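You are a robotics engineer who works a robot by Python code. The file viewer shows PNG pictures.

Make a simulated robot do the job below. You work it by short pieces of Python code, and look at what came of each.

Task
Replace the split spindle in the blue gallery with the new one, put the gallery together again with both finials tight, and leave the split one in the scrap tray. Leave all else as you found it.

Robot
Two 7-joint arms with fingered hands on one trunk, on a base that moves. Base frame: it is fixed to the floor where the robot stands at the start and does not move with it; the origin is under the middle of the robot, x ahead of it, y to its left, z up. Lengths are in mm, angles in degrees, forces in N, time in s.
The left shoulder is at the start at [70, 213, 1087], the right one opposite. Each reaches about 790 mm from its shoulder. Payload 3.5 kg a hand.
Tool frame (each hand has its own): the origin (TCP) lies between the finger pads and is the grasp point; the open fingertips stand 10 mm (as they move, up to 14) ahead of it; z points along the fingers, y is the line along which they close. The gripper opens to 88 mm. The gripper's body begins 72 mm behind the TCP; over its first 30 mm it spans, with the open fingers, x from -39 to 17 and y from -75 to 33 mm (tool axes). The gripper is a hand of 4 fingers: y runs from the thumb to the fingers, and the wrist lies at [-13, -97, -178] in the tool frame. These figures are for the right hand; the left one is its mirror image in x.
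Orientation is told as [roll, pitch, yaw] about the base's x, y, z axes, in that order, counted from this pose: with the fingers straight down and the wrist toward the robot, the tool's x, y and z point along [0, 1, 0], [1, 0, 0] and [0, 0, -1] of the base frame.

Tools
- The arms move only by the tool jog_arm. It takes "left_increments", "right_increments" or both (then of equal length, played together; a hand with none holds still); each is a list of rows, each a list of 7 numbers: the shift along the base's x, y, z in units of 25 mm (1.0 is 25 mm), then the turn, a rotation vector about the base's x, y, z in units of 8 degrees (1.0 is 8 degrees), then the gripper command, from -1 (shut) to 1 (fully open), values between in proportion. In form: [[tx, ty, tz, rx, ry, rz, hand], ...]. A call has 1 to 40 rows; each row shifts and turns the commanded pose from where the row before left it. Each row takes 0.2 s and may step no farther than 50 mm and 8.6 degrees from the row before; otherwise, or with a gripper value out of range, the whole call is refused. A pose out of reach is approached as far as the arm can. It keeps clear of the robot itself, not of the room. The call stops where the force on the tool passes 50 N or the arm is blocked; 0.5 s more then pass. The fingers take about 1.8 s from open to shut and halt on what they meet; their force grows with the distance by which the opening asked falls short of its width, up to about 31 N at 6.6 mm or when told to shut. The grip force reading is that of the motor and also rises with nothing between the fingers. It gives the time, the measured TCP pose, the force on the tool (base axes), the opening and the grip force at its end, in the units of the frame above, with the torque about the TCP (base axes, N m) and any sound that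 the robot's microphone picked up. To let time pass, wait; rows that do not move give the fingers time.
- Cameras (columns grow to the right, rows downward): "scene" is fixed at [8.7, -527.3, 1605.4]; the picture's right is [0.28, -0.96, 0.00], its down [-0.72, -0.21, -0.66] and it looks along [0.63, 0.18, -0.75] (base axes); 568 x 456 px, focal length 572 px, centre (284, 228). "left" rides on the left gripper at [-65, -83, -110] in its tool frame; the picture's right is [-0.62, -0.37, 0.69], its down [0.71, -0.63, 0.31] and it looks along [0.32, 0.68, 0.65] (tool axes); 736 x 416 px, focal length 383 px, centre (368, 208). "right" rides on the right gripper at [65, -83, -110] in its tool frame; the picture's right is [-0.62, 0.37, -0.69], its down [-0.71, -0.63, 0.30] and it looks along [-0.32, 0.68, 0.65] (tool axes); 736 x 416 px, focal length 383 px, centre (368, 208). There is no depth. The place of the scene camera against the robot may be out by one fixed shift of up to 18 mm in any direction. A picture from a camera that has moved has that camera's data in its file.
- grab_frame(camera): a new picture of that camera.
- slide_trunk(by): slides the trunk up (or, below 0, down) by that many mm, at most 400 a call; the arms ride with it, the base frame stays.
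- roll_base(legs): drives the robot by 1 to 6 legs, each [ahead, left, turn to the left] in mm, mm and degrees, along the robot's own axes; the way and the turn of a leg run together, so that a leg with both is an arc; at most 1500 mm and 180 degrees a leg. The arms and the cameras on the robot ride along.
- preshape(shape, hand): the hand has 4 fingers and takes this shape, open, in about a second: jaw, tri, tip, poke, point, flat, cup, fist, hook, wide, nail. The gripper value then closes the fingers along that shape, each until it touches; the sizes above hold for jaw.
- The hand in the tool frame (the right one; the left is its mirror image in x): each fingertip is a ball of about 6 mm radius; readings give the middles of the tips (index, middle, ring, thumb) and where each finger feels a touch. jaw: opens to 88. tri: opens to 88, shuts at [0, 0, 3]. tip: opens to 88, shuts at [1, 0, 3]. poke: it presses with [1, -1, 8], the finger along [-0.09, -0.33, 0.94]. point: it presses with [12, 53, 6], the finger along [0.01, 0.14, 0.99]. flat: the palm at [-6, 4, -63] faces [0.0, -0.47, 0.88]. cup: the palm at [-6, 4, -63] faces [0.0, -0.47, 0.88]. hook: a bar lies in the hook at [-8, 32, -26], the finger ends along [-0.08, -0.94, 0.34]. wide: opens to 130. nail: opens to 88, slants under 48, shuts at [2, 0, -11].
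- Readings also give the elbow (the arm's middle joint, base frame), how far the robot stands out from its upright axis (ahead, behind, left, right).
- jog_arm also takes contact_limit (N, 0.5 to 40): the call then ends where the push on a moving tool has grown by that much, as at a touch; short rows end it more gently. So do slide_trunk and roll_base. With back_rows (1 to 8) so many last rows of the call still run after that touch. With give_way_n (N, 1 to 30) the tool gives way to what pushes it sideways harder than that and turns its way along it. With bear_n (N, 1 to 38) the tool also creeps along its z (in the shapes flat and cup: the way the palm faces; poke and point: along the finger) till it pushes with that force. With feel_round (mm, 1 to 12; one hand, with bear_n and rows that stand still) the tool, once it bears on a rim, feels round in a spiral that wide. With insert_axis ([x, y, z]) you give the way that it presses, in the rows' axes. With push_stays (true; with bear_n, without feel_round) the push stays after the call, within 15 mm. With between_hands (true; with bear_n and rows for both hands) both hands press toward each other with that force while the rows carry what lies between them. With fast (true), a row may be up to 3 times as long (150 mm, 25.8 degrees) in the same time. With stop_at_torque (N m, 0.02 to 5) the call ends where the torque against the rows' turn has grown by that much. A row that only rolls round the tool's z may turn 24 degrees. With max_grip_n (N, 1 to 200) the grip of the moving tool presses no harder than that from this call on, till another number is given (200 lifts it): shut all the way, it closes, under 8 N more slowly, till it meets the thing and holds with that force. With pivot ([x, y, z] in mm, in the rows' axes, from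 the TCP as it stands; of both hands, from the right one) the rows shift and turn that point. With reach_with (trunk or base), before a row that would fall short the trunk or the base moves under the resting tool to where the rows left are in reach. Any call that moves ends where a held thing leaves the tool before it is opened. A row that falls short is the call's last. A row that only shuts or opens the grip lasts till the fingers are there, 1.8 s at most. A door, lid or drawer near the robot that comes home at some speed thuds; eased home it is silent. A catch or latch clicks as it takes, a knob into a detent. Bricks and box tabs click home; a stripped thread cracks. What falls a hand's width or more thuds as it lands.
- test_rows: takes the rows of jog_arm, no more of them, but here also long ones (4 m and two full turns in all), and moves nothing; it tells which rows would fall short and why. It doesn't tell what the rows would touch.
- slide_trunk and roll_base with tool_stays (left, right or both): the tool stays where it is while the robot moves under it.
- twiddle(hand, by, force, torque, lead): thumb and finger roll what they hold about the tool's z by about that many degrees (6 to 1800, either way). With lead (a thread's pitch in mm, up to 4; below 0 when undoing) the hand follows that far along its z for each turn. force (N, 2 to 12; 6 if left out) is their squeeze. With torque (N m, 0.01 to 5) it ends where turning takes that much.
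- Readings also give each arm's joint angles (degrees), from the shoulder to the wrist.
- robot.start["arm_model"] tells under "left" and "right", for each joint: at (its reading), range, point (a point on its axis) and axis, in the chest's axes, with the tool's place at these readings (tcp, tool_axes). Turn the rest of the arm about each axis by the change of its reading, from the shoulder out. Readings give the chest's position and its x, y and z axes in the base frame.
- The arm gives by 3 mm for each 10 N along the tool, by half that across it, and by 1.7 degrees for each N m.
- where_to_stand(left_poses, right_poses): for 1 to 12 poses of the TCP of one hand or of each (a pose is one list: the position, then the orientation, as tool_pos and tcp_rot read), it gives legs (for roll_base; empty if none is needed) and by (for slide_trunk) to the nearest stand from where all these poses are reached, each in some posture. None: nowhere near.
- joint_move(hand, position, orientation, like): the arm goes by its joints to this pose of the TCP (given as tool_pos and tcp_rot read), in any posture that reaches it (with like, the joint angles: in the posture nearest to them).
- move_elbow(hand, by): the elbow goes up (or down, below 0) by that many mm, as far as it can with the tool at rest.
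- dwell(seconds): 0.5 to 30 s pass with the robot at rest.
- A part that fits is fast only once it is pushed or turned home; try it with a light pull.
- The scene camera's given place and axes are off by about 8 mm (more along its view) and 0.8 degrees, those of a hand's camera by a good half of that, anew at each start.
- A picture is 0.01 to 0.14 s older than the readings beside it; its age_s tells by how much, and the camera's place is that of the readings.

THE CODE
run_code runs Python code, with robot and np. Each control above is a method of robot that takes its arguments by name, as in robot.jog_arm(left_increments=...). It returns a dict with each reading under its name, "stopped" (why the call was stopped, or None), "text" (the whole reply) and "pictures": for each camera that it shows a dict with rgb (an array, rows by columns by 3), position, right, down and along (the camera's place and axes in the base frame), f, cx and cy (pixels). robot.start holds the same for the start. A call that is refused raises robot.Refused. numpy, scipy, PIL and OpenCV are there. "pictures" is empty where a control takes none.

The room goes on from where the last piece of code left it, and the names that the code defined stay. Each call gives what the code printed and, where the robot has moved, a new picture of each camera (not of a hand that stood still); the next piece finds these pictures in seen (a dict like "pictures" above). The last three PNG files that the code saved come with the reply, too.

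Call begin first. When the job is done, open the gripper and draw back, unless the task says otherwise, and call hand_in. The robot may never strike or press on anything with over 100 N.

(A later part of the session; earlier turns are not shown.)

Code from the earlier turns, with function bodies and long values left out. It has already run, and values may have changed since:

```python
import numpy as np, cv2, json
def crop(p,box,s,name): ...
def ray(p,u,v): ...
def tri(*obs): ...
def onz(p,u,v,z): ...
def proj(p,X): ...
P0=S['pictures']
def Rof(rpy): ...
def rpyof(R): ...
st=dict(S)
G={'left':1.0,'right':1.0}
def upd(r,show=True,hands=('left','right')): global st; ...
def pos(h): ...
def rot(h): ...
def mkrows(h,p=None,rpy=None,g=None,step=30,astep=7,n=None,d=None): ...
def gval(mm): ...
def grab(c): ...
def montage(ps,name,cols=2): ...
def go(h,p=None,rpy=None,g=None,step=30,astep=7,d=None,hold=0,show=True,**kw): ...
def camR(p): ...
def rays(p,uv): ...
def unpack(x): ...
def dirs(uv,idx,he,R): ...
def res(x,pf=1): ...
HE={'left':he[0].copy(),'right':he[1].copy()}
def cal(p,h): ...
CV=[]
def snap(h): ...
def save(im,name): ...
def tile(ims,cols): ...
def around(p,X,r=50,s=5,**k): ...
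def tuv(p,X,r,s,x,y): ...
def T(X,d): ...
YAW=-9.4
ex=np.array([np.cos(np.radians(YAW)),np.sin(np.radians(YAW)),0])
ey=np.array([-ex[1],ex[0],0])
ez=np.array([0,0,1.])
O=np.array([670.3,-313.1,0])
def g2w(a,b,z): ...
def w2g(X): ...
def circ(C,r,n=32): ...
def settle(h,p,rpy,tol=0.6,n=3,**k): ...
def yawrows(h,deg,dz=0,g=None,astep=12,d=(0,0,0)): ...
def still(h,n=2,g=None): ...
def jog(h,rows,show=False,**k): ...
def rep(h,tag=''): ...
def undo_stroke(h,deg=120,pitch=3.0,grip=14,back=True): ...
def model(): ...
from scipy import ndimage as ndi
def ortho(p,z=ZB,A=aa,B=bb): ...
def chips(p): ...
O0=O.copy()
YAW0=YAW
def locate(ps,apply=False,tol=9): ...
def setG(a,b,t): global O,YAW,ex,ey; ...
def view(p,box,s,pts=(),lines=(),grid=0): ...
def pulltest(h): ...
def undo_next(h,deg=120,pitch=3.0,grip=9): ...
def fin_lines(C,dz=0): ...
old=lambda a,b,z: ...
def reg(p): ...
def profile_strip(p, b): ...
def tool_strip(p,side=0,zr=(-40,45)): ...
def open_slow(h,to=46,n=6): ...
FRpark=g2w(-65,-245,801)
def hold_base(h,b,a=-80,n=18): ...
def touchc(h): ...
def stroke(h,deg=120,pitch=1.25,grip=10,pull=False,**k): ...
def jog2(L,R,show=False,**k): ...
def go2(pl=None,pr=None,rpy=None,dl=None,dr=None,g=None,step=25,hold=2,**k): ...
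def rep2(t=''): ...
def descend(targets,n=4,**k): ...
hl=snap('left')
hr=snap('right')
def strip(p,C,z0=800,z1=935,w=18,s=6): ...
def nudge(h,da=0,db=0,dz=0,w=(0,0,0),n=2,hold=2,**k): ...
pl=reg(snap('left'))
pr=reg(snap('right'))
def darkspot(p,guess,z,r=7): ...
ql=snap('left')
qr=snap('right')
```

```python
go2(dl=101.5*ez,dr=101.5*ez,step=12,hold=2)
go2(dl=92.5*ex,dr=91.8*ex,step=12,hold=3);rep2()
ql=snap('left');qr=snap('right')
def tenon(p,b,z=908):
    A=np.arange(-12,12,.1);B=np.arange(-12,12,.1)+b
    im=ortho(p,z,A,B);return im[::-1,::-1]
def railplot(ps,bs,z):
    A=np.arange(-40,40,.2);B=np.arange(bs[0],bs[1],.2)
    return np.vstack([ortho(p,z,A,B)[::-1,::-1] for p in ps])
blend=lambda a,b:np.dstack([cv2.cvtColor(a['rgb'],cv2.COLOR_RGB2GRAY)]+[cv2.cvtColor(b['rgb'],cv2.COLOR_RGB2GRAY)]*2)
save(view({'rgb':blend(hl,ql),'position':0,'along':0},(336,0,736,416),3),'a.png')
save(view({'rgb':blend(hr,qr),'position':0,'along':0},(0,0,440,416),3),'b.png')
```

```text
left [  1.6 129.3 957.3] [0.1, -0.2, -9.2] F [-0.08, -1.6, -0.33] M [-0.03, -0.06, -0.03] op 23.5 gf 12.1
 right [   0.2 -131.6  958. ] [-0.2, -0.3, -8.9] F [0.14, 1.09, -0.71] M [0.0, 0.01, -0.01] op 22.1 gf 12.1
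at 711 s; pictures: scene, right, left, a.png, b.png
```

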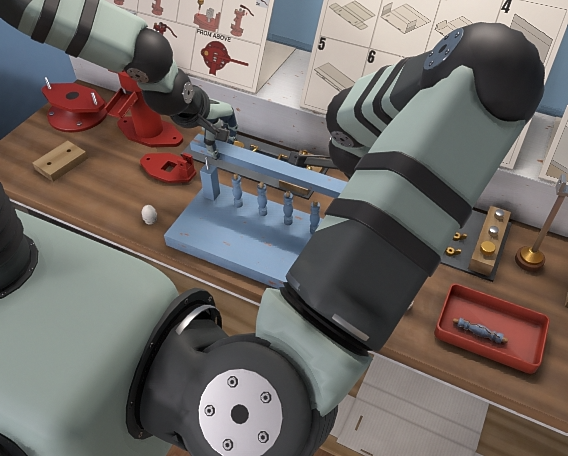

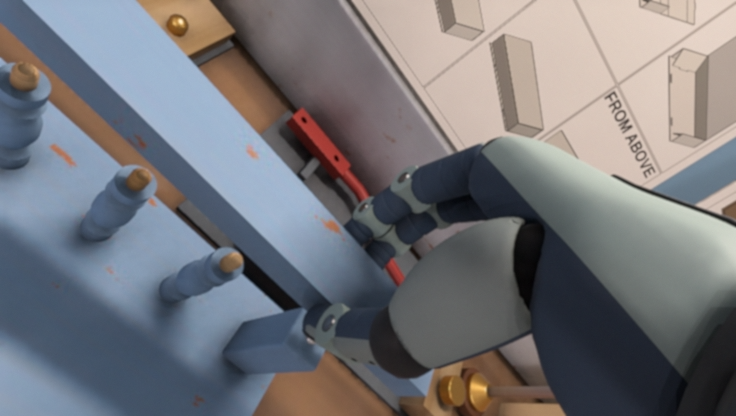

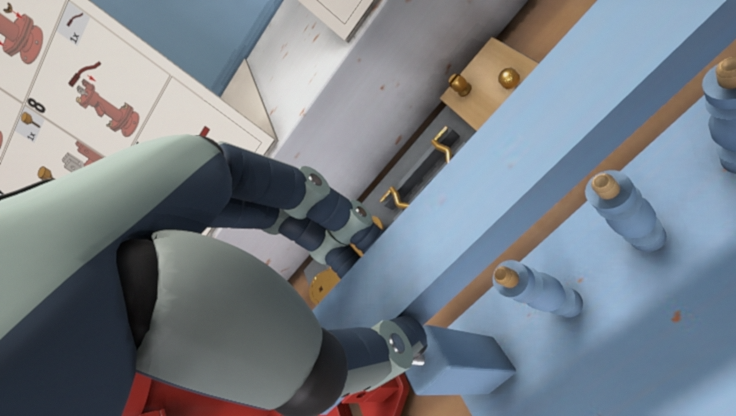

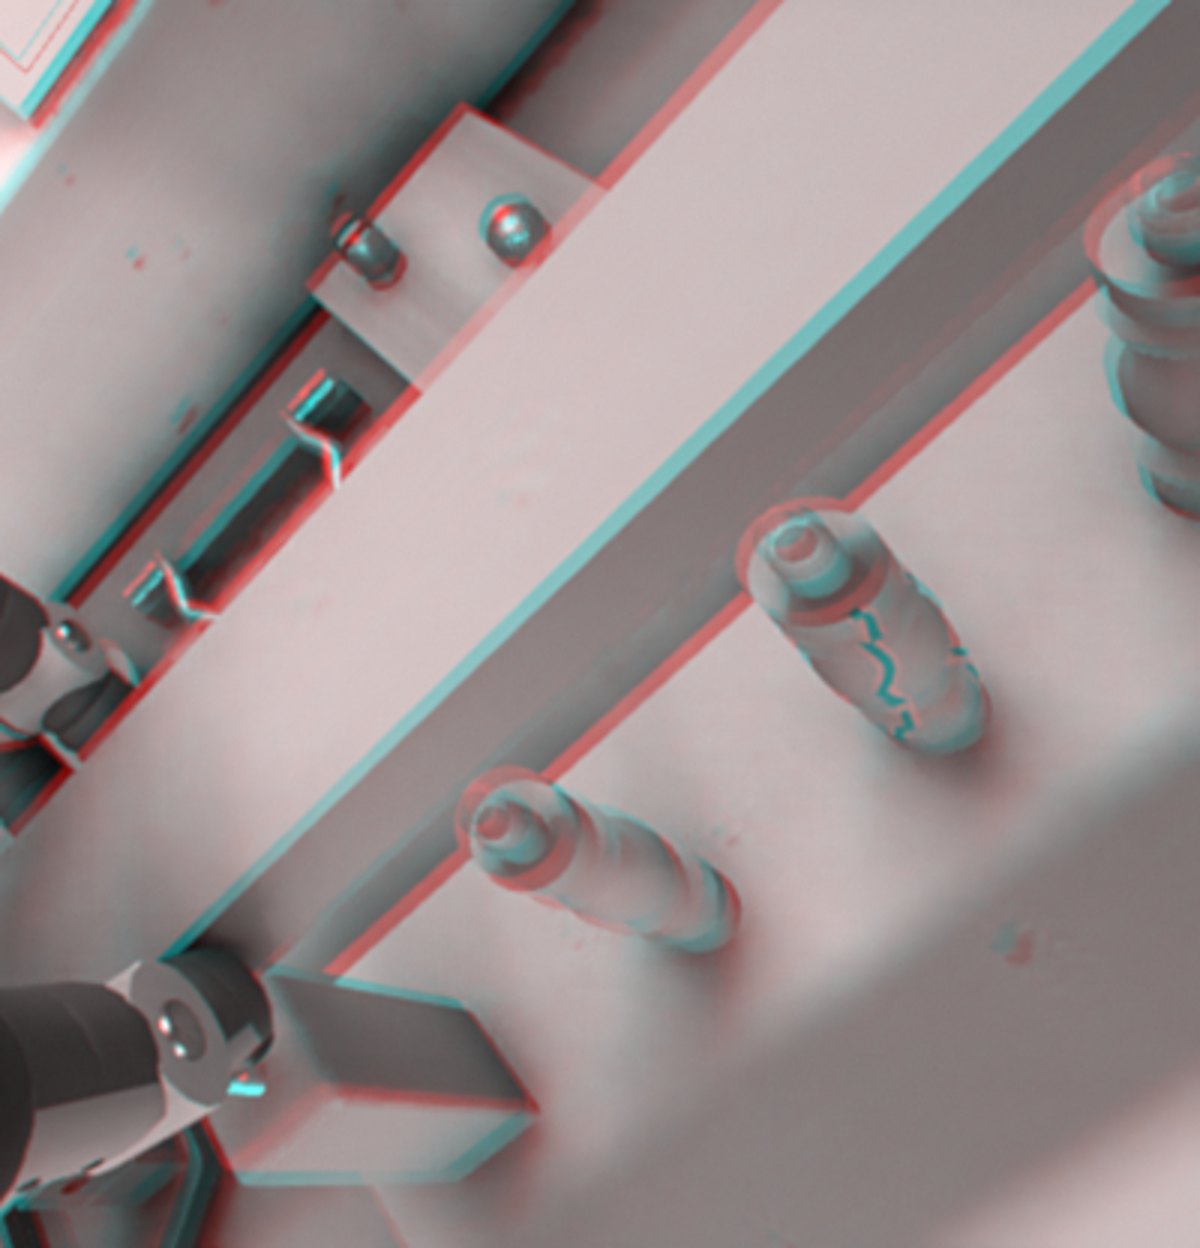

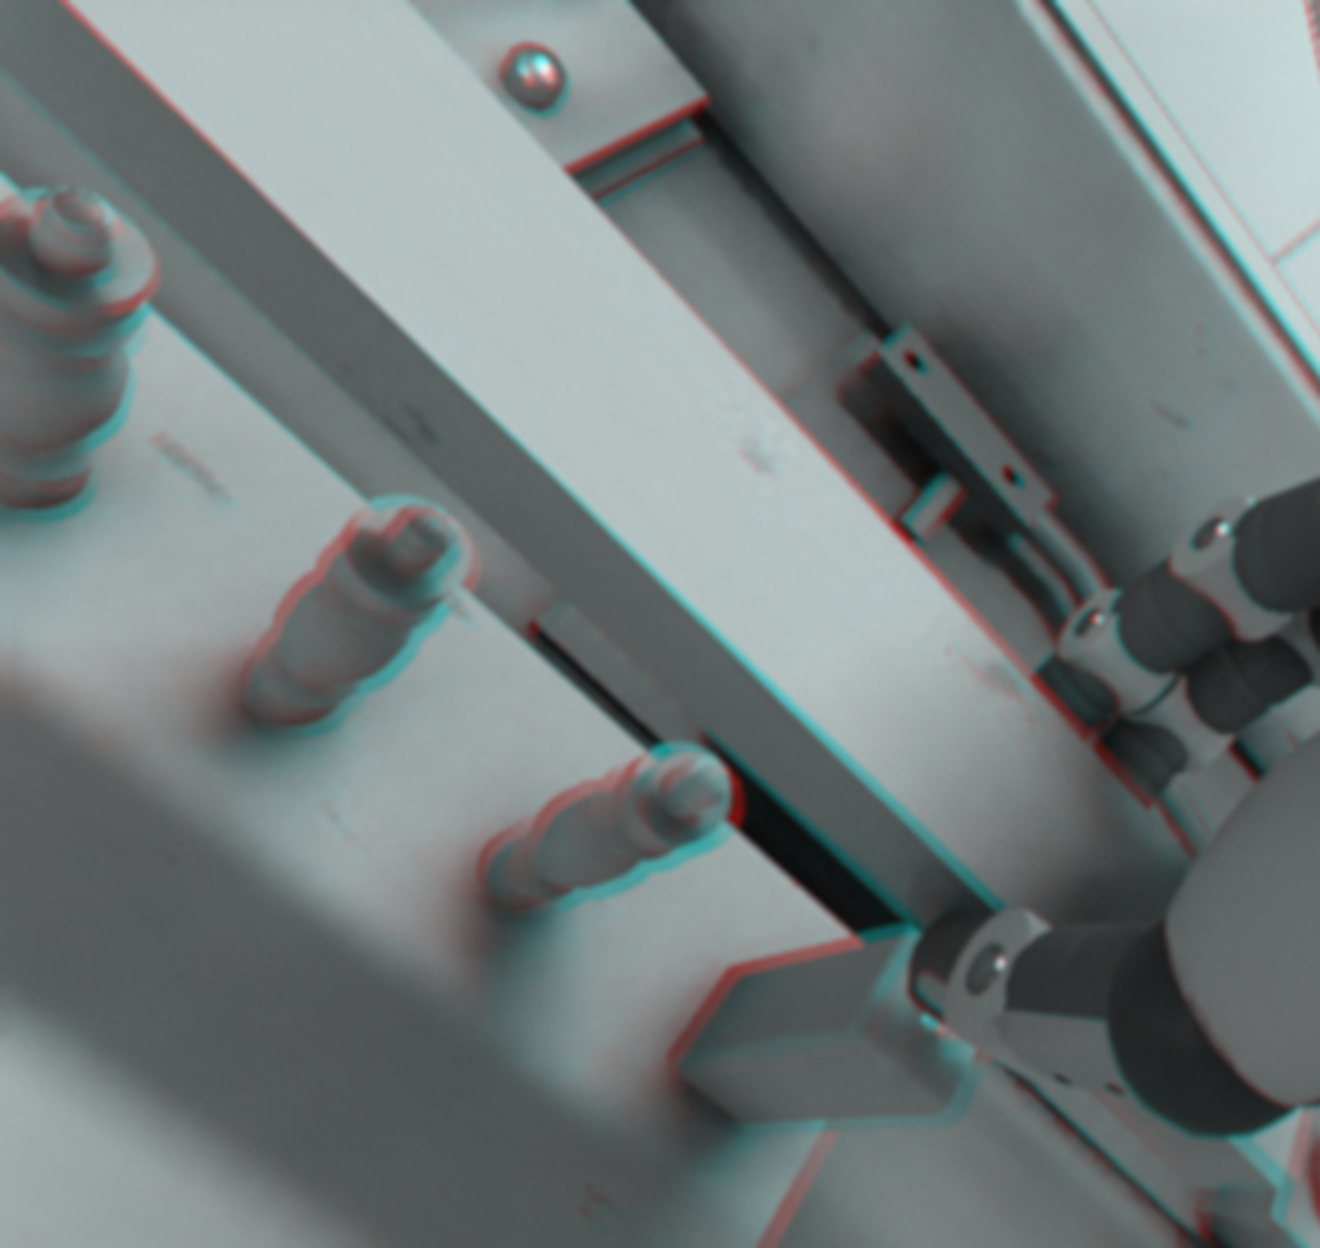

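```python
def tenon_c(p,b):
    A=np.arange(-11,11,.1);B=np.arange(-11,11,.1)+b
    im=ortho(p,903,A,B).astype(float);red=(im[...,0]-im[...,2])/(im[...,0]+im[...,2]+10)
    m=ndi.binary_opening(red>0.06,iterations=4);lab,n=ndi.label(m);k=lab[110,110]
    if k==0: return None
    c=ndi.center_of_mass(lab==k);return np.array([A[0]+c[0]*.1,B[0]+c[1]*.1-b,(lab==k).sum()*.01])
def edge_a(p,z,a0,b0,b1):
    A=np.arange(-3.5,3.5,.05)+a0;B=np.arange(b0,b1,.5)
    im=ortho(p,z,A,B).astype(float).mean(1);g=np.linalg.norm(ndi.gaussian_filter1d(im,5,axis=0,order=1),axis=1);g[:8]=0;g[-8:]=0
    return A[np.argmax(g)]
def chip_at(p,z,a0,b0,r=7):
    A=np.arange(-r,r,.1)+a0;B=np.arange(-r,r,.1)+b0
    im=ortho(p,z,A,B).astype(float);red=(im[...,0]-im[...,2])/(im[...,0]+im[...,2]+10);w=np.clip(red-np.median(red)-.08,0,None);c=ndi.center_of_mass(w)
    return np.array([A[0]+c[0]*.1,B[0]+c[1]*.1])
r18=dict(CV[20]);print('initial chip (old frame)');Osave=(O.copy(),ex.copy(),ey.copy())
O=O0.copy();ex=np.array([np.cos(np.radians(YAW0)),np.sin(np.radians(YAW0)),0]);ey=np.array([-ex[1],ex[0],0])
save(ortho(CV[20],914,np.arange(-20,20,.2),np.arange(-190,-20,.2))[::-1,::-1],'a.png')
for k in (18,19,20,22): print(chip_at(CV[k],914,5,-64),edge_a(CV[k],914,-14,-110,-60),edge_a(CV[k],914,14,-100,-60))
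for k in (3,4,8): print(edge_a(CV[k],914,-14,60,110),edge_a(CV[k],914,14,60,110))
O,ex,ey=Osave
def railoff(p,h,dzt):
    s=1 if h=='left' else -1
    zt=(p['position']-camR(p)@HE[h][:3])[2]-110+dzt
    T=[tenon_c(p,s*b) for b in (104,52)];T=np.array([t for t in T if t is not None])
    f=edge_a(p,zt,-14,*sorted((s*70,s*110)));bk=edge_a(p,zt,14,*sorted((s*70,s*100)))
    out=dict(zt=round(zt,1),ten=np.round(T,1).tolist(),w=round(bk-f,2),da=round((f+bk)/2-T[:,0].mean(),2))
    if h=='right': out['chip']=np.round(chip_at(p,zt,5,-64)-T[:,:2].mean(0),2)
    print(h,out)
railoff(hl,'left',5.5);railoff(ql,'left',3.8);railoff(hr,'right',5.5);railoff(qr,'right',3.8)
```

```text
initial chip (old frame)
[  6.794 -70.122] -14.150000000000013 14.849999999999984
[  6.502 -70.178] -14.400000000000011 14.399999999999986
[  6.145 -70.117] -14.60000000000001 14.099999999999987
[  6.483 -70.268] -14.400000000000011 14.449999999999985
-13.850000000000012 14.799999999999985
-13.950000000000014 14.649999999999984
-13.550000000000015 15.099999999999984
left {'zt': np.float64(960.4), 'ten': [[2.4, 0.3, 160.4], [2.5, -0.2, 163.0]], 'w': np.float64(28.0), 'da': np.float64(-2.63)}
left {'zt': np.float64(960.8), 'ten': [[2.8, 0.3, 185.0], [2.6, -0.1, 170.5]], 'w': np.float64(28.15), 'da': np.float64(-2.1)}
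right {'zt': np.float64(961.4), 'ten': [[-0.5, -1.1, 82.3], [2.3, 0.1, 199.3]], 'w': np.float64(28.0), 'da': np.float64(-2.35), 'chip': array([  4.06, -69.86])}
right {'zt': np.float64(961.2), 'ten': [[0.6, 0.6, 81.0], [3.4, 0.1, 194.4]], 'w': np.float64(28.4), 'da': np.float64(-2.76), 'chip': array([  3.9 , -70.69])}
at 711 s; pictures: a.png
```

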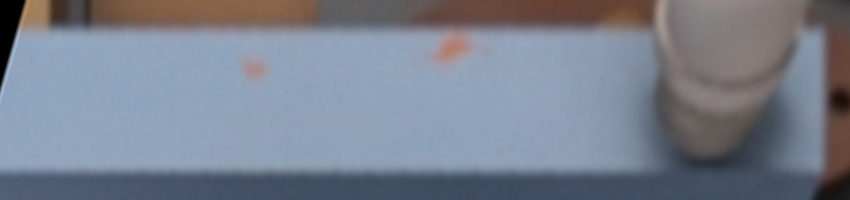

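```python
def disc_c(p,b,z=898,r=8.0):
    A=np.arange(-14,14,.1);B=np.arange(-14,14,.1)+b
    im=ndi.gaussian_filter(ortho(p,z,A,B).astype(float),(3,3,0))
    ga=np.gradient(im,axis=0);gb=np.gradient(im,axis=1);t=np.linspace(0,2*np.pi,72,endpoint=False)
    best=None
    for da in np.arange(-4,4.01,.1):
        for db in np.arange(-4,4.01,.1):
            i=np.round(140+10*(da+r*np.cos(t))).astype(int);j=np.round(140+10*(db+r*np.sin(t))).astype(int)
            sc=np.sqrt(np.linalg.norm(ga[i,j]*np.cos(t)[:,None]+gb[i,j]*np.sin(t)[:,None],axis=1)).sum()
            if best is None or sc>best[0]: best=(sc,da,db)
    v=ortho(p,z,A,B).copy();cv2.circle(v,(int(140+10*best[2]),int(140+10*best[1])),int(r*10),(255,255,0),1)
    return np.array(best[1:]),v[::-1,::-1]
def railoff(p,h,dzt,ims):
    s=1 if h=='left' else -1
    zt=(p['position']-camR(p)@HE[h][:3])[2]-110+dzt
    T=[]
    for b in (104,52):
        c,v=disc_c(p,s*b);T.append(c);ims.append(v)
    T=np.array(T)
    f=edge_a(p,zt,-14,*sorted((s*70,s*110)));bk=edge_a(p,zt,14,*sorted((s*70,s*100)))
    print(h,'zt',round(zt,1),'discs',np.round(T,1).tolist(),'w',round(bk-f,2),'da',round((f+bk)/2-T[:,0].mean(),2),
      'chip',np.round(chip_at(p,zt,6,-70)-T.mean(0)-[6.5,-70.2],2) if h=='right' else '')
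ims=[]
railoff(hl,'left',5.5,ims);railoff(ql,'left',3.8,ims);railoff(hr,'right',5.5,ims);railoff(qr,'right',3.8,ims)
save(tile(ims,4),'a.png')
```

```text
left zt 960.4 discs [[0.6, 0.2], [0.5, 0.3]] w 28.0 da -0.7 chip 
left zt 960.8 discs [[-0.1, 0.0], [0.1, 0.3]] w 28.15 da 0.57 chip 
right zt 961.4 discs [[-0.2, -1.2], [-0.3, -0.9]] w 28.0 da -1.15 chip [-0.24  0.24]
right zt 961.2 discs [[0.9, 0.5], [0.8, 0.6]] w 28.4 da -1.6 chip [-1.68 -2.18]
at 711 s; pictures: a.png
```

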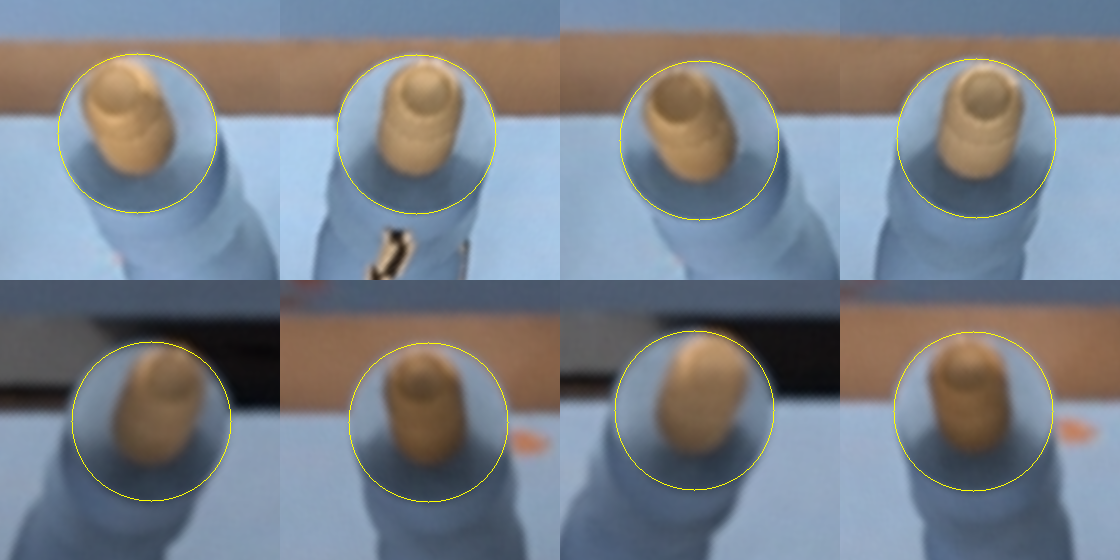

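```python
go2(dl=-0.4*ex+2.0*ey-13*ez,dr=1.7*ex+2.0*ey-13*ez,step=3,hold=3,contact_limit=3);rep2()
ims=[];ql=snap('left');qr=snap('right');railoff(ql,'left',3.8,ims);railoff(qr,'right',3.8,ims)
save(tile(ims,4),'a.png');s=grab('scene');save(view(s,(180,130,400,270),5),'b.png')
```

```text
left [  0.8 132.4 944.3] [0.2, -0.2, -9.1] F [0.18, 0.46, -0.16] M [0.02, -0.01, 0.02] op 23.5 gf 12.1
 right [   2.5 -127.2  945.1] [-0.2, -0.3, -8.9] F [0.08, -0.29, -0.59] M [0.0, 0.03, -0.02] op 22.1 gf 11.7
left zt 947.6 discs [[-0.8, 0.4], [-0.5, 0.6]] w 28.3 da -0.05 chip 
right zt 947.7 discs [[-0.5, 0.5], [-0.5, 0.2]] w 28.25 da 0.72 chip [0.36 0.13]
at 713 s; pictures: scene, right, left, a.png, b.png
```

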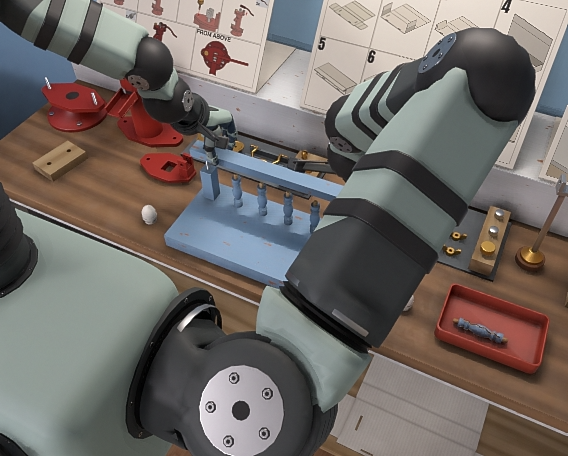

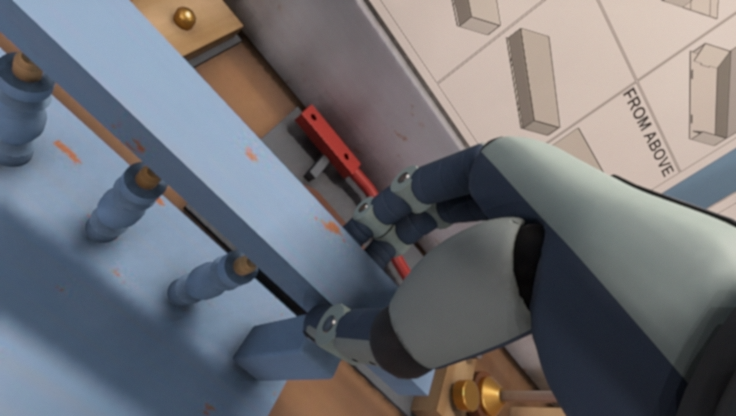

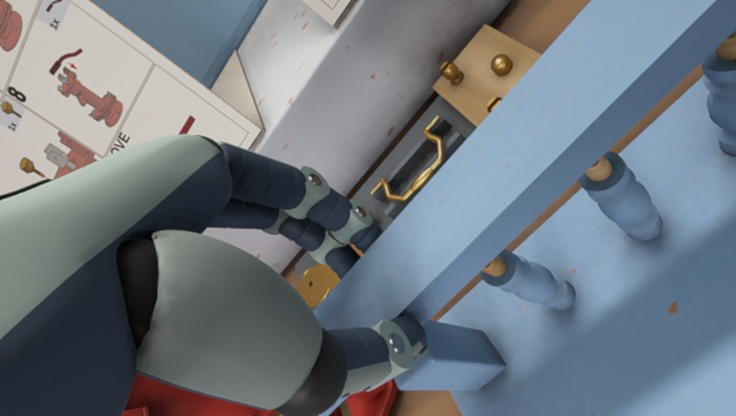

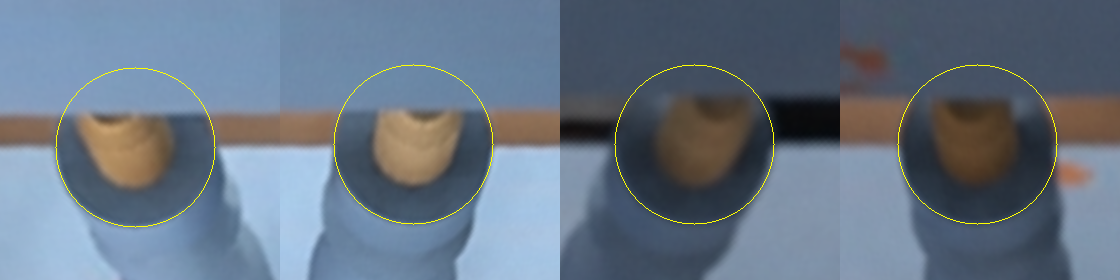

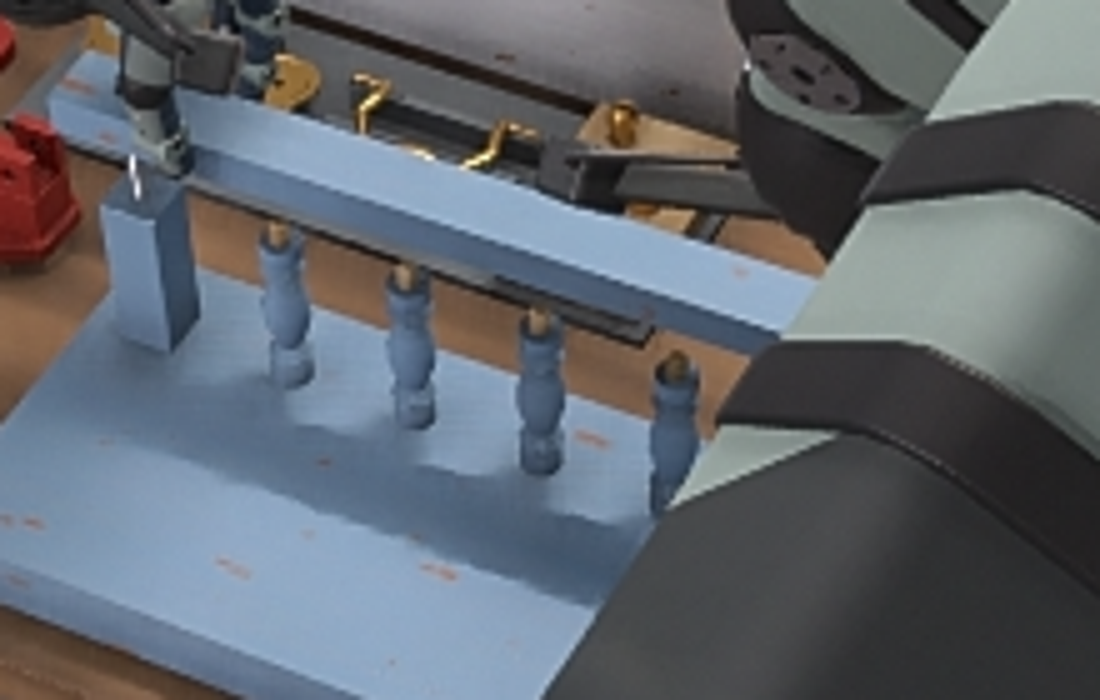

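```python
go2(dl=0.1*ex-2*ez,dr=-0.4*ex-2*ez,step=1,hold=3,contact_limit=2.5);rep2()
for i in range(4):
    go2(dl=-4*ez,dr=-4*ez,step=0.8,hold=3,contact_limit=2.5);rep2()
    if st['stopped']: break
```

```text
left [  1.4 131.9 942.5] [0.1, -0.2, -9.2] F [0.01, -1.15, -0.94] M [0.0, -0.01, 0.0] op 23.5 gf 12.2
 right [   1.7 -127.2  942.2] [-0.2, -0.3, -8.9] F [-0.05, 1.07, -0.7] M [0.01, 0.02, 0.03] op 22.1 gf 12.2
 left [  0.6 131.  938.4] [0.2, -0.2, -9.2] F [-0.08, 0.07, 1.21] M [-0.02, -0.02, -0.01] op 23.6 gf 11.7
 right [   1.7 -129.1  939.4] [-0.2, -0.3, -8.9] F [0.48, -1.02, 0.22] M [0.0, -0.02, 0.06] op 22.1 gf 11.7
 left [  2.2 131.8 933.8] [0.2, -0.1, -9.2] F [0.05, -1.2, -0.21] M [-0.01, 0.04, 0.03] op 22.6 gf 11.8
 right [   2.2 -128.7  935. ] [-0.2, -0.3, -8.9] F [0.0, -0.14, -0.37] M [-0.01, 0.01, 0.03] op 22.1 gf 12.6
 left [  0.5 131.1 930.6] [0.2, -0.2, -9.1] F [0.0, -1.18, -0.07] M [-0.01, -0.05, 0.04] op 22.6 gf 12.0
 right [   2.5 -129.3  930.4] [-0.2, -0.3, -8.9] F [-0.31, -1.11, -0.26] M [-0.03, 0.01, 0.07] op 22.3 gf 12.3
 left [  1.3 130.4 926.7] [0.2, -0.2, -9.1] F [1.17, -1.56, 0.35] M [0.0, 0.0, 0.05] op 22.2 gf 12.1
 right [   1.7 -129.7  925.8] [-0.2, -0.3, -8.9] F [-0.63, -1.41, 0.0] M [0.02, -0.01, 0.04] op 22.4 gf 11.8
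at 722 s; pictures: scene, right, left
```

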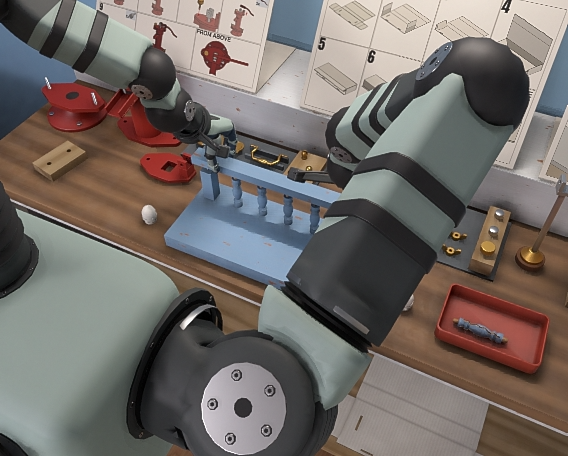

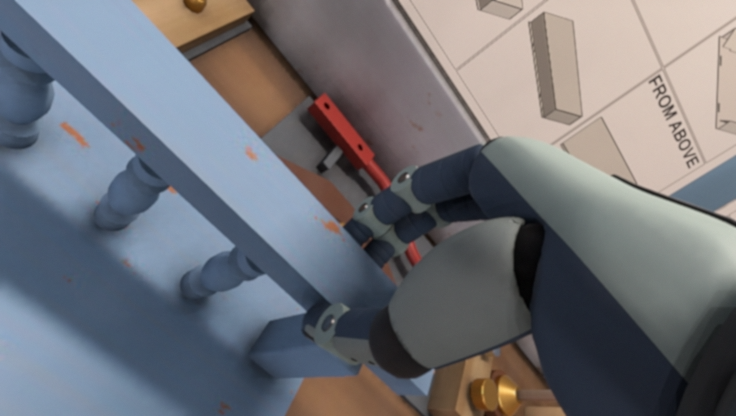

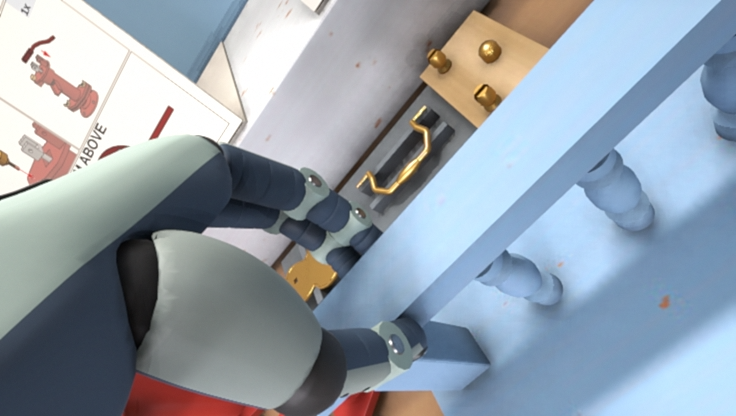

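```python
go2(dl=-0.9*ey+0.2*ex-3*ez,dr=-0.9*ey-0.2*ex-3*ez,step=0.8,hold=3,contact_limit=2.5);rep2()
for i in range(5):
    go2(dl=-3*ez,dr=-3*ez,step=0.8,hold=3,contact_limit=3);rep2()
    if st['stopped']: break
jog2(still('left',3),still('right',3));rep2()
s=grab('scene');save(np.vstack([view(q,(180,140,400,250),5) for q in (P0['scene'],s)]),'b.png')
```

```text
left [  2.  131.5 922.9] [0.2, -0.2, -9.2] F [0.13, 0.12, -0.96] M [-0.01, -0.02, 0.0] op 22.4 gf 12.1
 right [   0.8 -130.2  921.8] [-0.2, -0.3, -8.9] F [0.16, 0.07, -0.56] M [-0.02, 0.02, -0.01] op 22.3 gf 12.1
 left [  2.1 131.1 920.2] [0.1, -0.2, -9.2] F [0.09, -0.87, -0.33] M [-0.03, -0.03, 0.02] op 22.4 gf 11.9
 right [   2.2 -130.1  919.3] [-0.2, -0.3, -8.9] F [0.01, 0.84, -0.75] M [-0.01, 0.02, 0.06] op 21.2 gf 12.1
 left [  0.5 131.2 915.4] [0.2, -0.2, -9.2] F [0.07, 1.53, -0.44] M [-0.02, -0.05, 0.0] op 22.4 gf 11.6
 right [   1.6 -128.8  915.9] [-0.3, -0.3, -8.9] F [0.38, -1.1, -0.55] M [-0.02, 0.03, -0.02] op 21.2 gf 12.0
 left [ -0.4 131.9 913.5] [0.1, -0.2, -9.2] F [0.01, -0.3, -0.48] M [-0.03, 0.0, 0.0] op 22.7 gf 11.9
 right [   2.  -129.1  914.1] [-0.2, -0.3, -8.9] F [-0.35, -0.33, -0.85] M [0.01, 0.02, -0.01] op 20.7 gf 12.3
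  !! stopped stopped in row 5 (left hand): the force on the tool changed by as much as was asked; the commanded pose now lies on the row's line, as far along as the tool got
 left [  1.1 130.  911.2] [0.1, -0.1, -9.2] F [0.01, -0.3, -0.48] M [-0.01, -0.02, -0.01] op 22.7 gf 12.0
 right [   0.7 -129.8  912.4] [-0.2, -0.3, -8.9] F [-0.35, -0.33, -0.85] M [0.04, 0.0, -0.01] op 20.7 gf 11.7
 left [  1.1 130.  911.2] [0.2, -0.2, -9.2] F [0.17, -0.27, 0.14] M [-0.02, 0.0, 0.01] op 22.7 gf 11.4
 right [   0.6 -129.7  912.3] [-0.2, -0.3, -8.9] F [0.49, -0.98, -0.27] M [0.01, -0.01, 0.01] op 20.7 gf 12.1
at 731 s; pictures: scene, right, left, b.png
```

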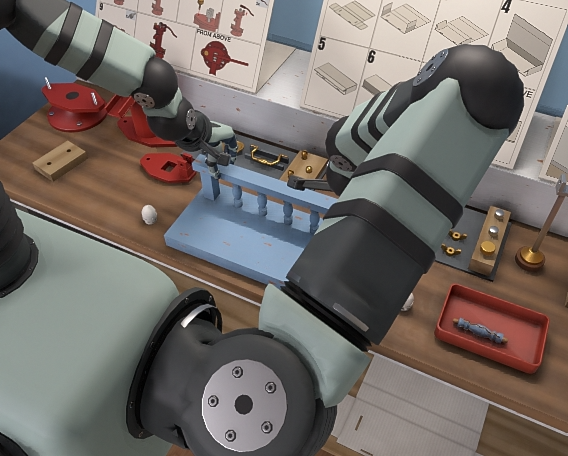

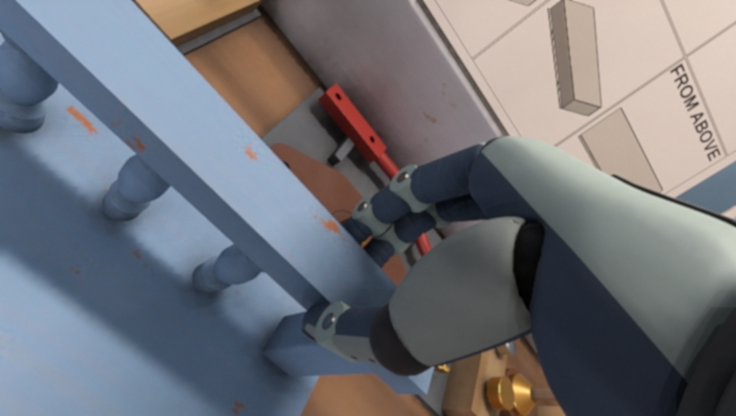

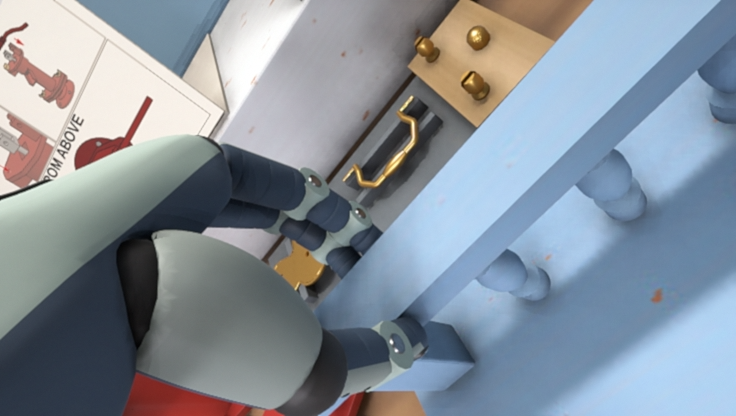

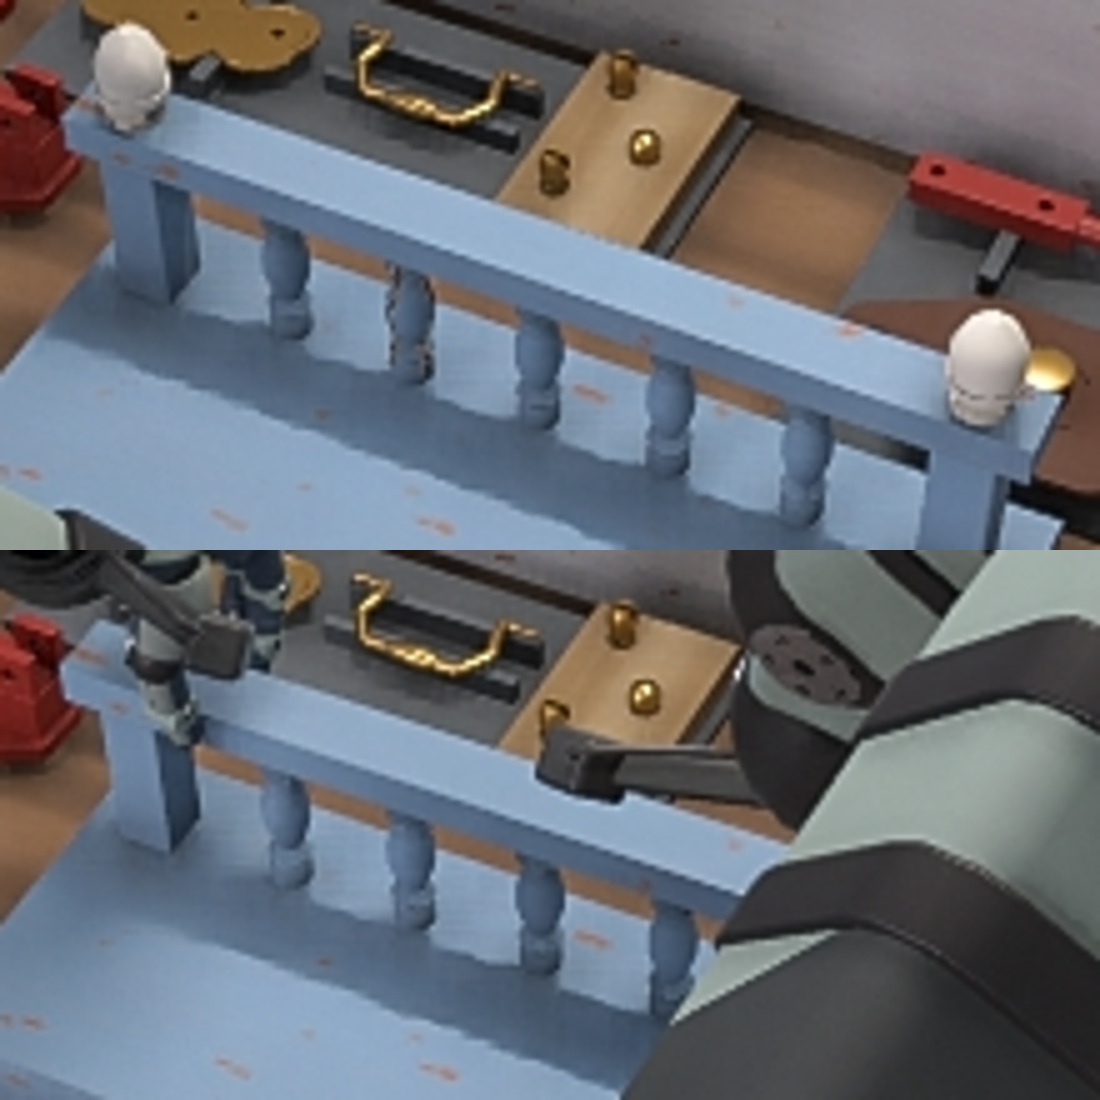

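```python
go2(dl=-1.5*ez,dr=-2*ez,step=0.5,hold=4,contact_limit=6);rep2()
go2(dl=1.0*ez,dr=1.0*ez,hold=1)
G['left']=G['right']=gval(48)
rows=[[0,0,0,0,0,0,gval(24+24*(i+1)/6)] for i in range(6)]+still('left',2)
jog2(rows,rows);rep2()
go2(dl=60*ez,dr=60*ez,step=10)
go2(g2w(-110,120,970),g2w(-110,-120,970),(0,0,YAW))
go('left',g2w(-100,130,900),(0,-42,YAW-20),step=15,hold=2,show=False,contact_limit=5);rep('left')
ql=snap('left');locate(ql)
def front(p,b0,b1,z0=820,z1=965,s=4,a=0):
    b,z=np.meshgrid(np.arange(b0,b1,-1/s),np.arange(z1,z0,-1/s))
    X=O+a*ex+b[...,None]*ey+z[...,None]*ez;r=X-p['position'];zz=r@p['along']
    im=cv2.remap(p['rgb'],(p['cx']+p['f']*(r@p['right'])/zz-.5).astype(np.float32),(p['cy']+p['f']*(r@p['down'])/zz-.5).astype(np.float32),cv2.INTER_CUBIC)
    for zz in (828.5,898,914):
        y=int((z1-zz)*s);cv2.line(im,(0,y),(25,y),(0,255,0),1);cv2.line(im,(im.shape[1]-25,y),(im.shape[1],y),(0,255,0),1)
    return im
save(front(ql,195,-130),'a.png')
```

```text
left [  0.6 132.4 911. ] [0.1, -0.2, -9.1] F [-0.38, 0.91, 3.28] M [0.02, 0.01, 0.01] op 22.8 gf 12.1
 right [   0.6 -130.   911.2] [-0.2, -0.3, -8.9] F [-0.21, 0.08, -0.93] M [0.01, -0.01, -0.03] op 20.7 gf 12.0
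 left [  0.3 132.6 911.1] [0.1, -0.2, -9.2] F [0.11, 0.09, 0.08] M [0.0, 0.0, 0.03] op 46.9 gf 0.1
 right [   0.9 -130.2  911.3] [-0.2, -0.3, -8.9] F [0.04, -0.12, 0.08] M [-0.02, -0.01, -0.03] op 47.3 gf 0.1
 left [-98.3 129.1 899. ] [0.0, -41.9, -28.9] F [0.57, 0.08, 0.07] M [-0.02, 0.0, 0.02] op 46.9 gf 0.1
gallery shift a,b,deg [-1.367  0.843  0.061] n 5 res 0.22
at 745 s; pictures: scene, right, left, a.png
```

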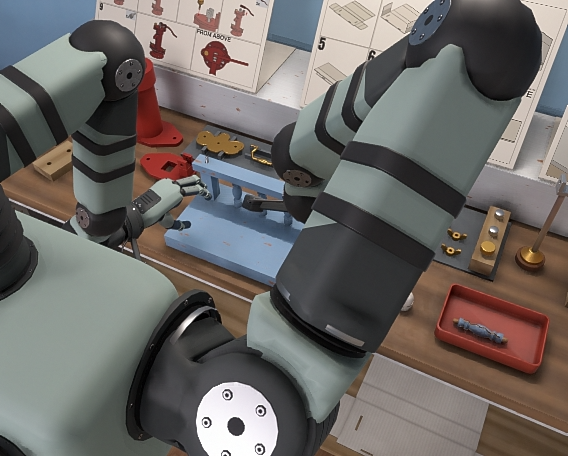

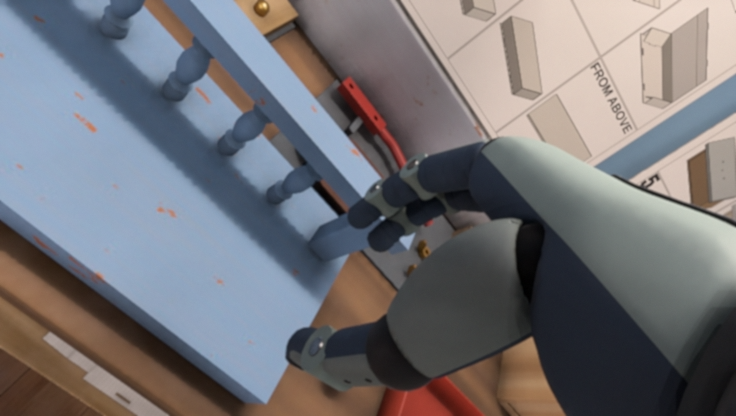

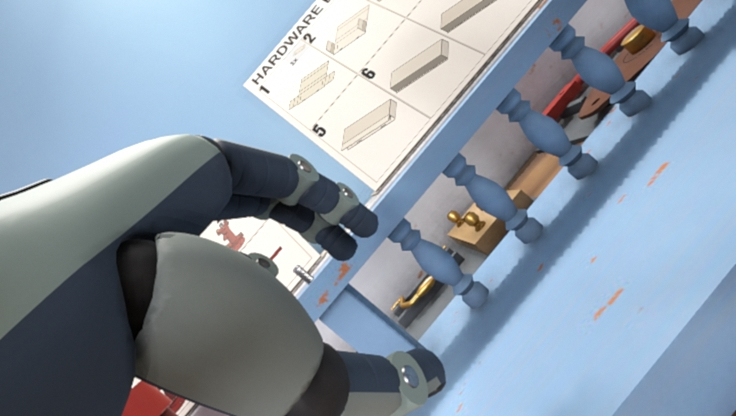

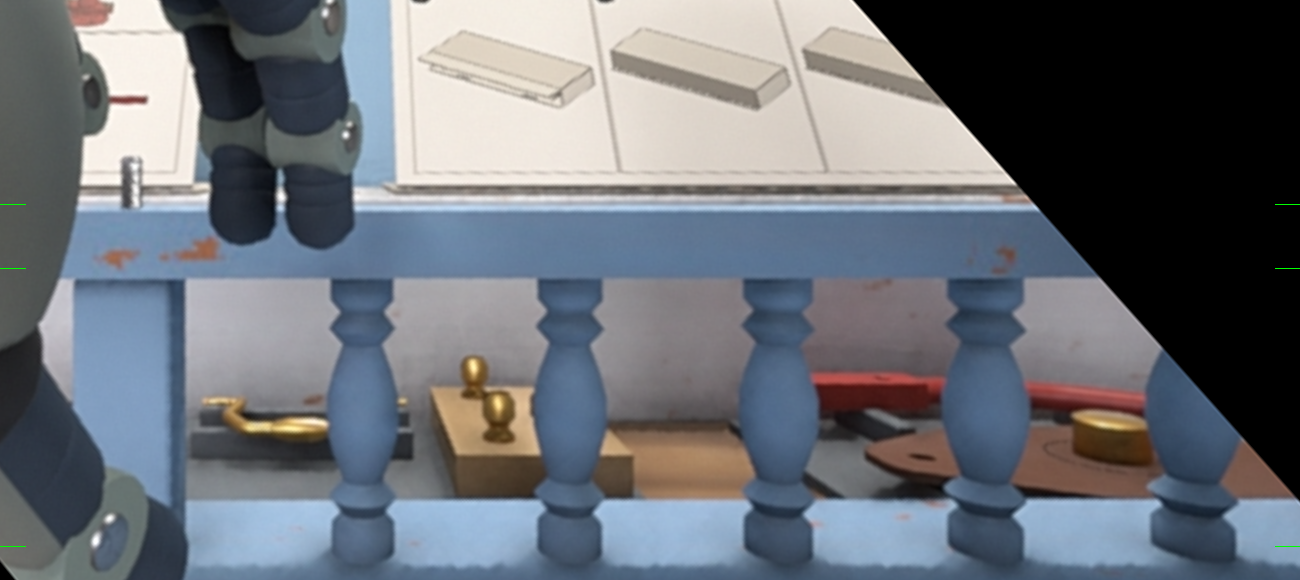

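```python
go('left',g2w(-120,130,980),(0,-10,YAW-10),step=15,show=False)
go('right',g2w(-65,-245,960),(0,0,YAW),g=gval(42),show=False)
go('right',FRpark+[0,0,80],(0,0,YAW),hold=2,show=False)
q1=snap('right')
descend({'right':FRpark+[0,0,22.5]},n=4,contact_limit=2);rep('right')
q2=snap('right')
def fin_lines(C):
    C=np.array(C,float);return [circ(C,11),circ(C+[0,0,21],12.7),[C,C+[0,0,38]]]
save(np.hstack([around(q,FRpark+[0,0,20],64,5,lines=fin_lines(FRpark)) for q in (q1,q2)]),'a.png')
```

```text
SHORT [('left hand out of reach, approached as far as the arm can', "row 3 (row 3: the arm would meet the robot's body; short by 5.0 mm and 2.0 degrees)")]
right estimated at [ -65.5 -245.4  823.4]
 right [ -65.3 -245.8  823.2] [0.2, 0.1, -8.8] F [0.15, 0.16, -0.25] M [0.02, -0.01, 0.02] op 42.0 gf 0.0
at 754 s; pictures: scene, right, left, a.png
```

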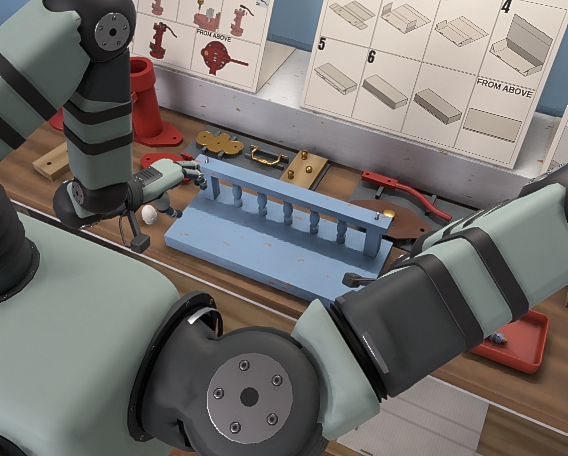

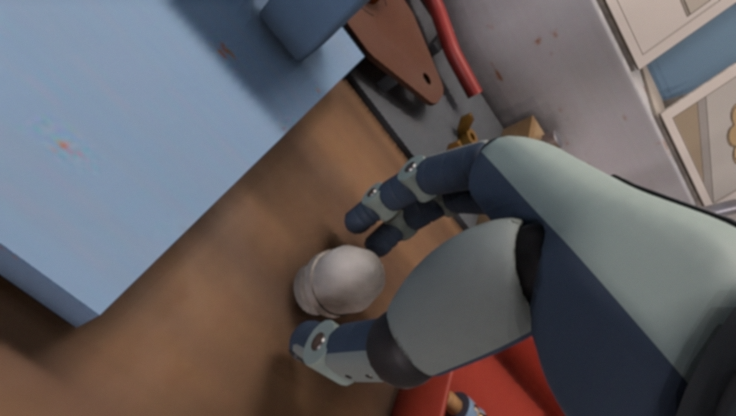

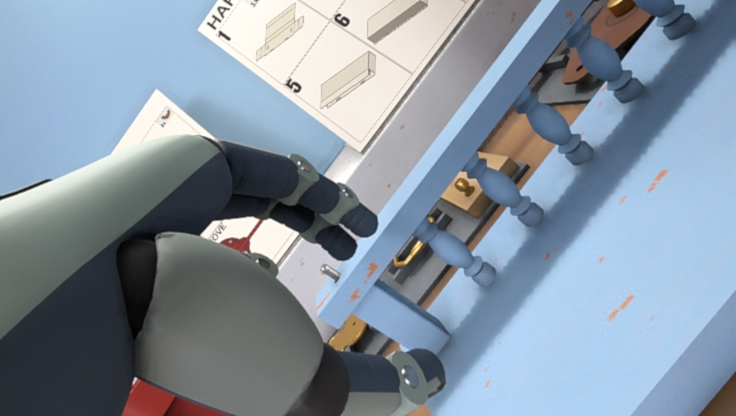

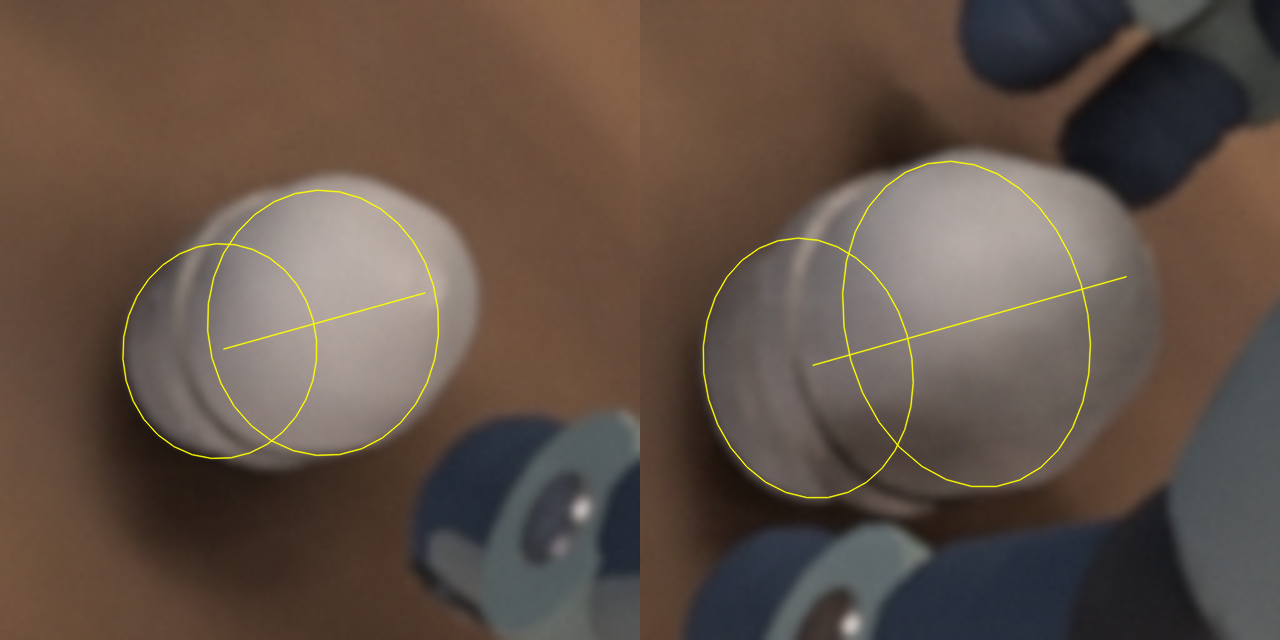

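```python
jog('right',still('right',4,-1),max_grip_n=7);rep('right','grip');print(st.get('right_touch'),touchc('right'))
go('right',d=[0,0,30],step=6,hold=2,show=False,contact_limit=4);print(st.get('right_touch'))
q3=snap('right')
go('right',g2w(-65,-245,985),(0,0,YAW),step=15,show=False)
rep('left');print(st['left_joint angles'],st['left_elbow'])
for P,o in [(g2w(-85,-40,925),(0,-40,YAW-55)),(g2w(-85,-40,935),(0,-35,YAW-45))]:
    print(robot.test_rows(left_increments=mkrows('left',P,o))['text'])
save(np.hstack([view(q,(270,220,410,340),5) for q in (q2,q3)]),'a.png')
```

```text
grip right [ -65.3 -245.8  823.4] [0.2, 0.1, -8.8] F [-0.08, 0.07, 0.16] M [-0.02, -0.01, 0.01] op 18.0 gf 4.9
[[4.7, 10.7, 2.6], [-6.3, 11.4, 3.0], None, [-0.4, -13.4, 2.5]] [-1.094 -0.36 ]
[[4.5, 11.0, 3.4], [-6.0, 12.1, 2.6], None, [0.7, -12.5, 0.9]]
 left [-109.3  129.3  934.7] [-0.5, -28.1, -24.5] F [-0.2, -0.06, -0.04] M [0.0, 0.01, -0.01] op 46.9 gf 0.0
[119.2, -18.6, 9.6, 137.2, 38.9, 83.5, 41.6] [469.0, -155.6, 1317.9]
left hand would fall short: row 3, 4, 5, 6 (row 3: joint 2, 5 at its end (1 is at the shoulder); short by 11.0 mm and 2.0 degrees; another posture of the arm reaches the last pose; with reach_with the robot looks for a place from which the rows are in reach)
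left fingertips at the last pose, as now bent (base frame): [[587.0, -364.0, 942.0], [600.0, -358.0, 942.0], [586.0, -299.0, 957.0], [572.0, -319.0, 904.0]]
left hand would fall short: row 2, 3, 4, 5, 6 (row 2: the arm would meet the robot's body; short by 8.0 mm and 1.0 degrees; another posture of the arm reaches the last pose; with reach_with the robot looks for a place from which the rows are in reach)
left fingertips at the last pose, as now bent (base frame): [[592.0, -364.0, 950.0], [604.0, -356.0, 950.0], [581.0, -301.0, 969.0], [568.0, -319.0, 915.0]]
at 761 s; pictures: scene, right, a.png
```

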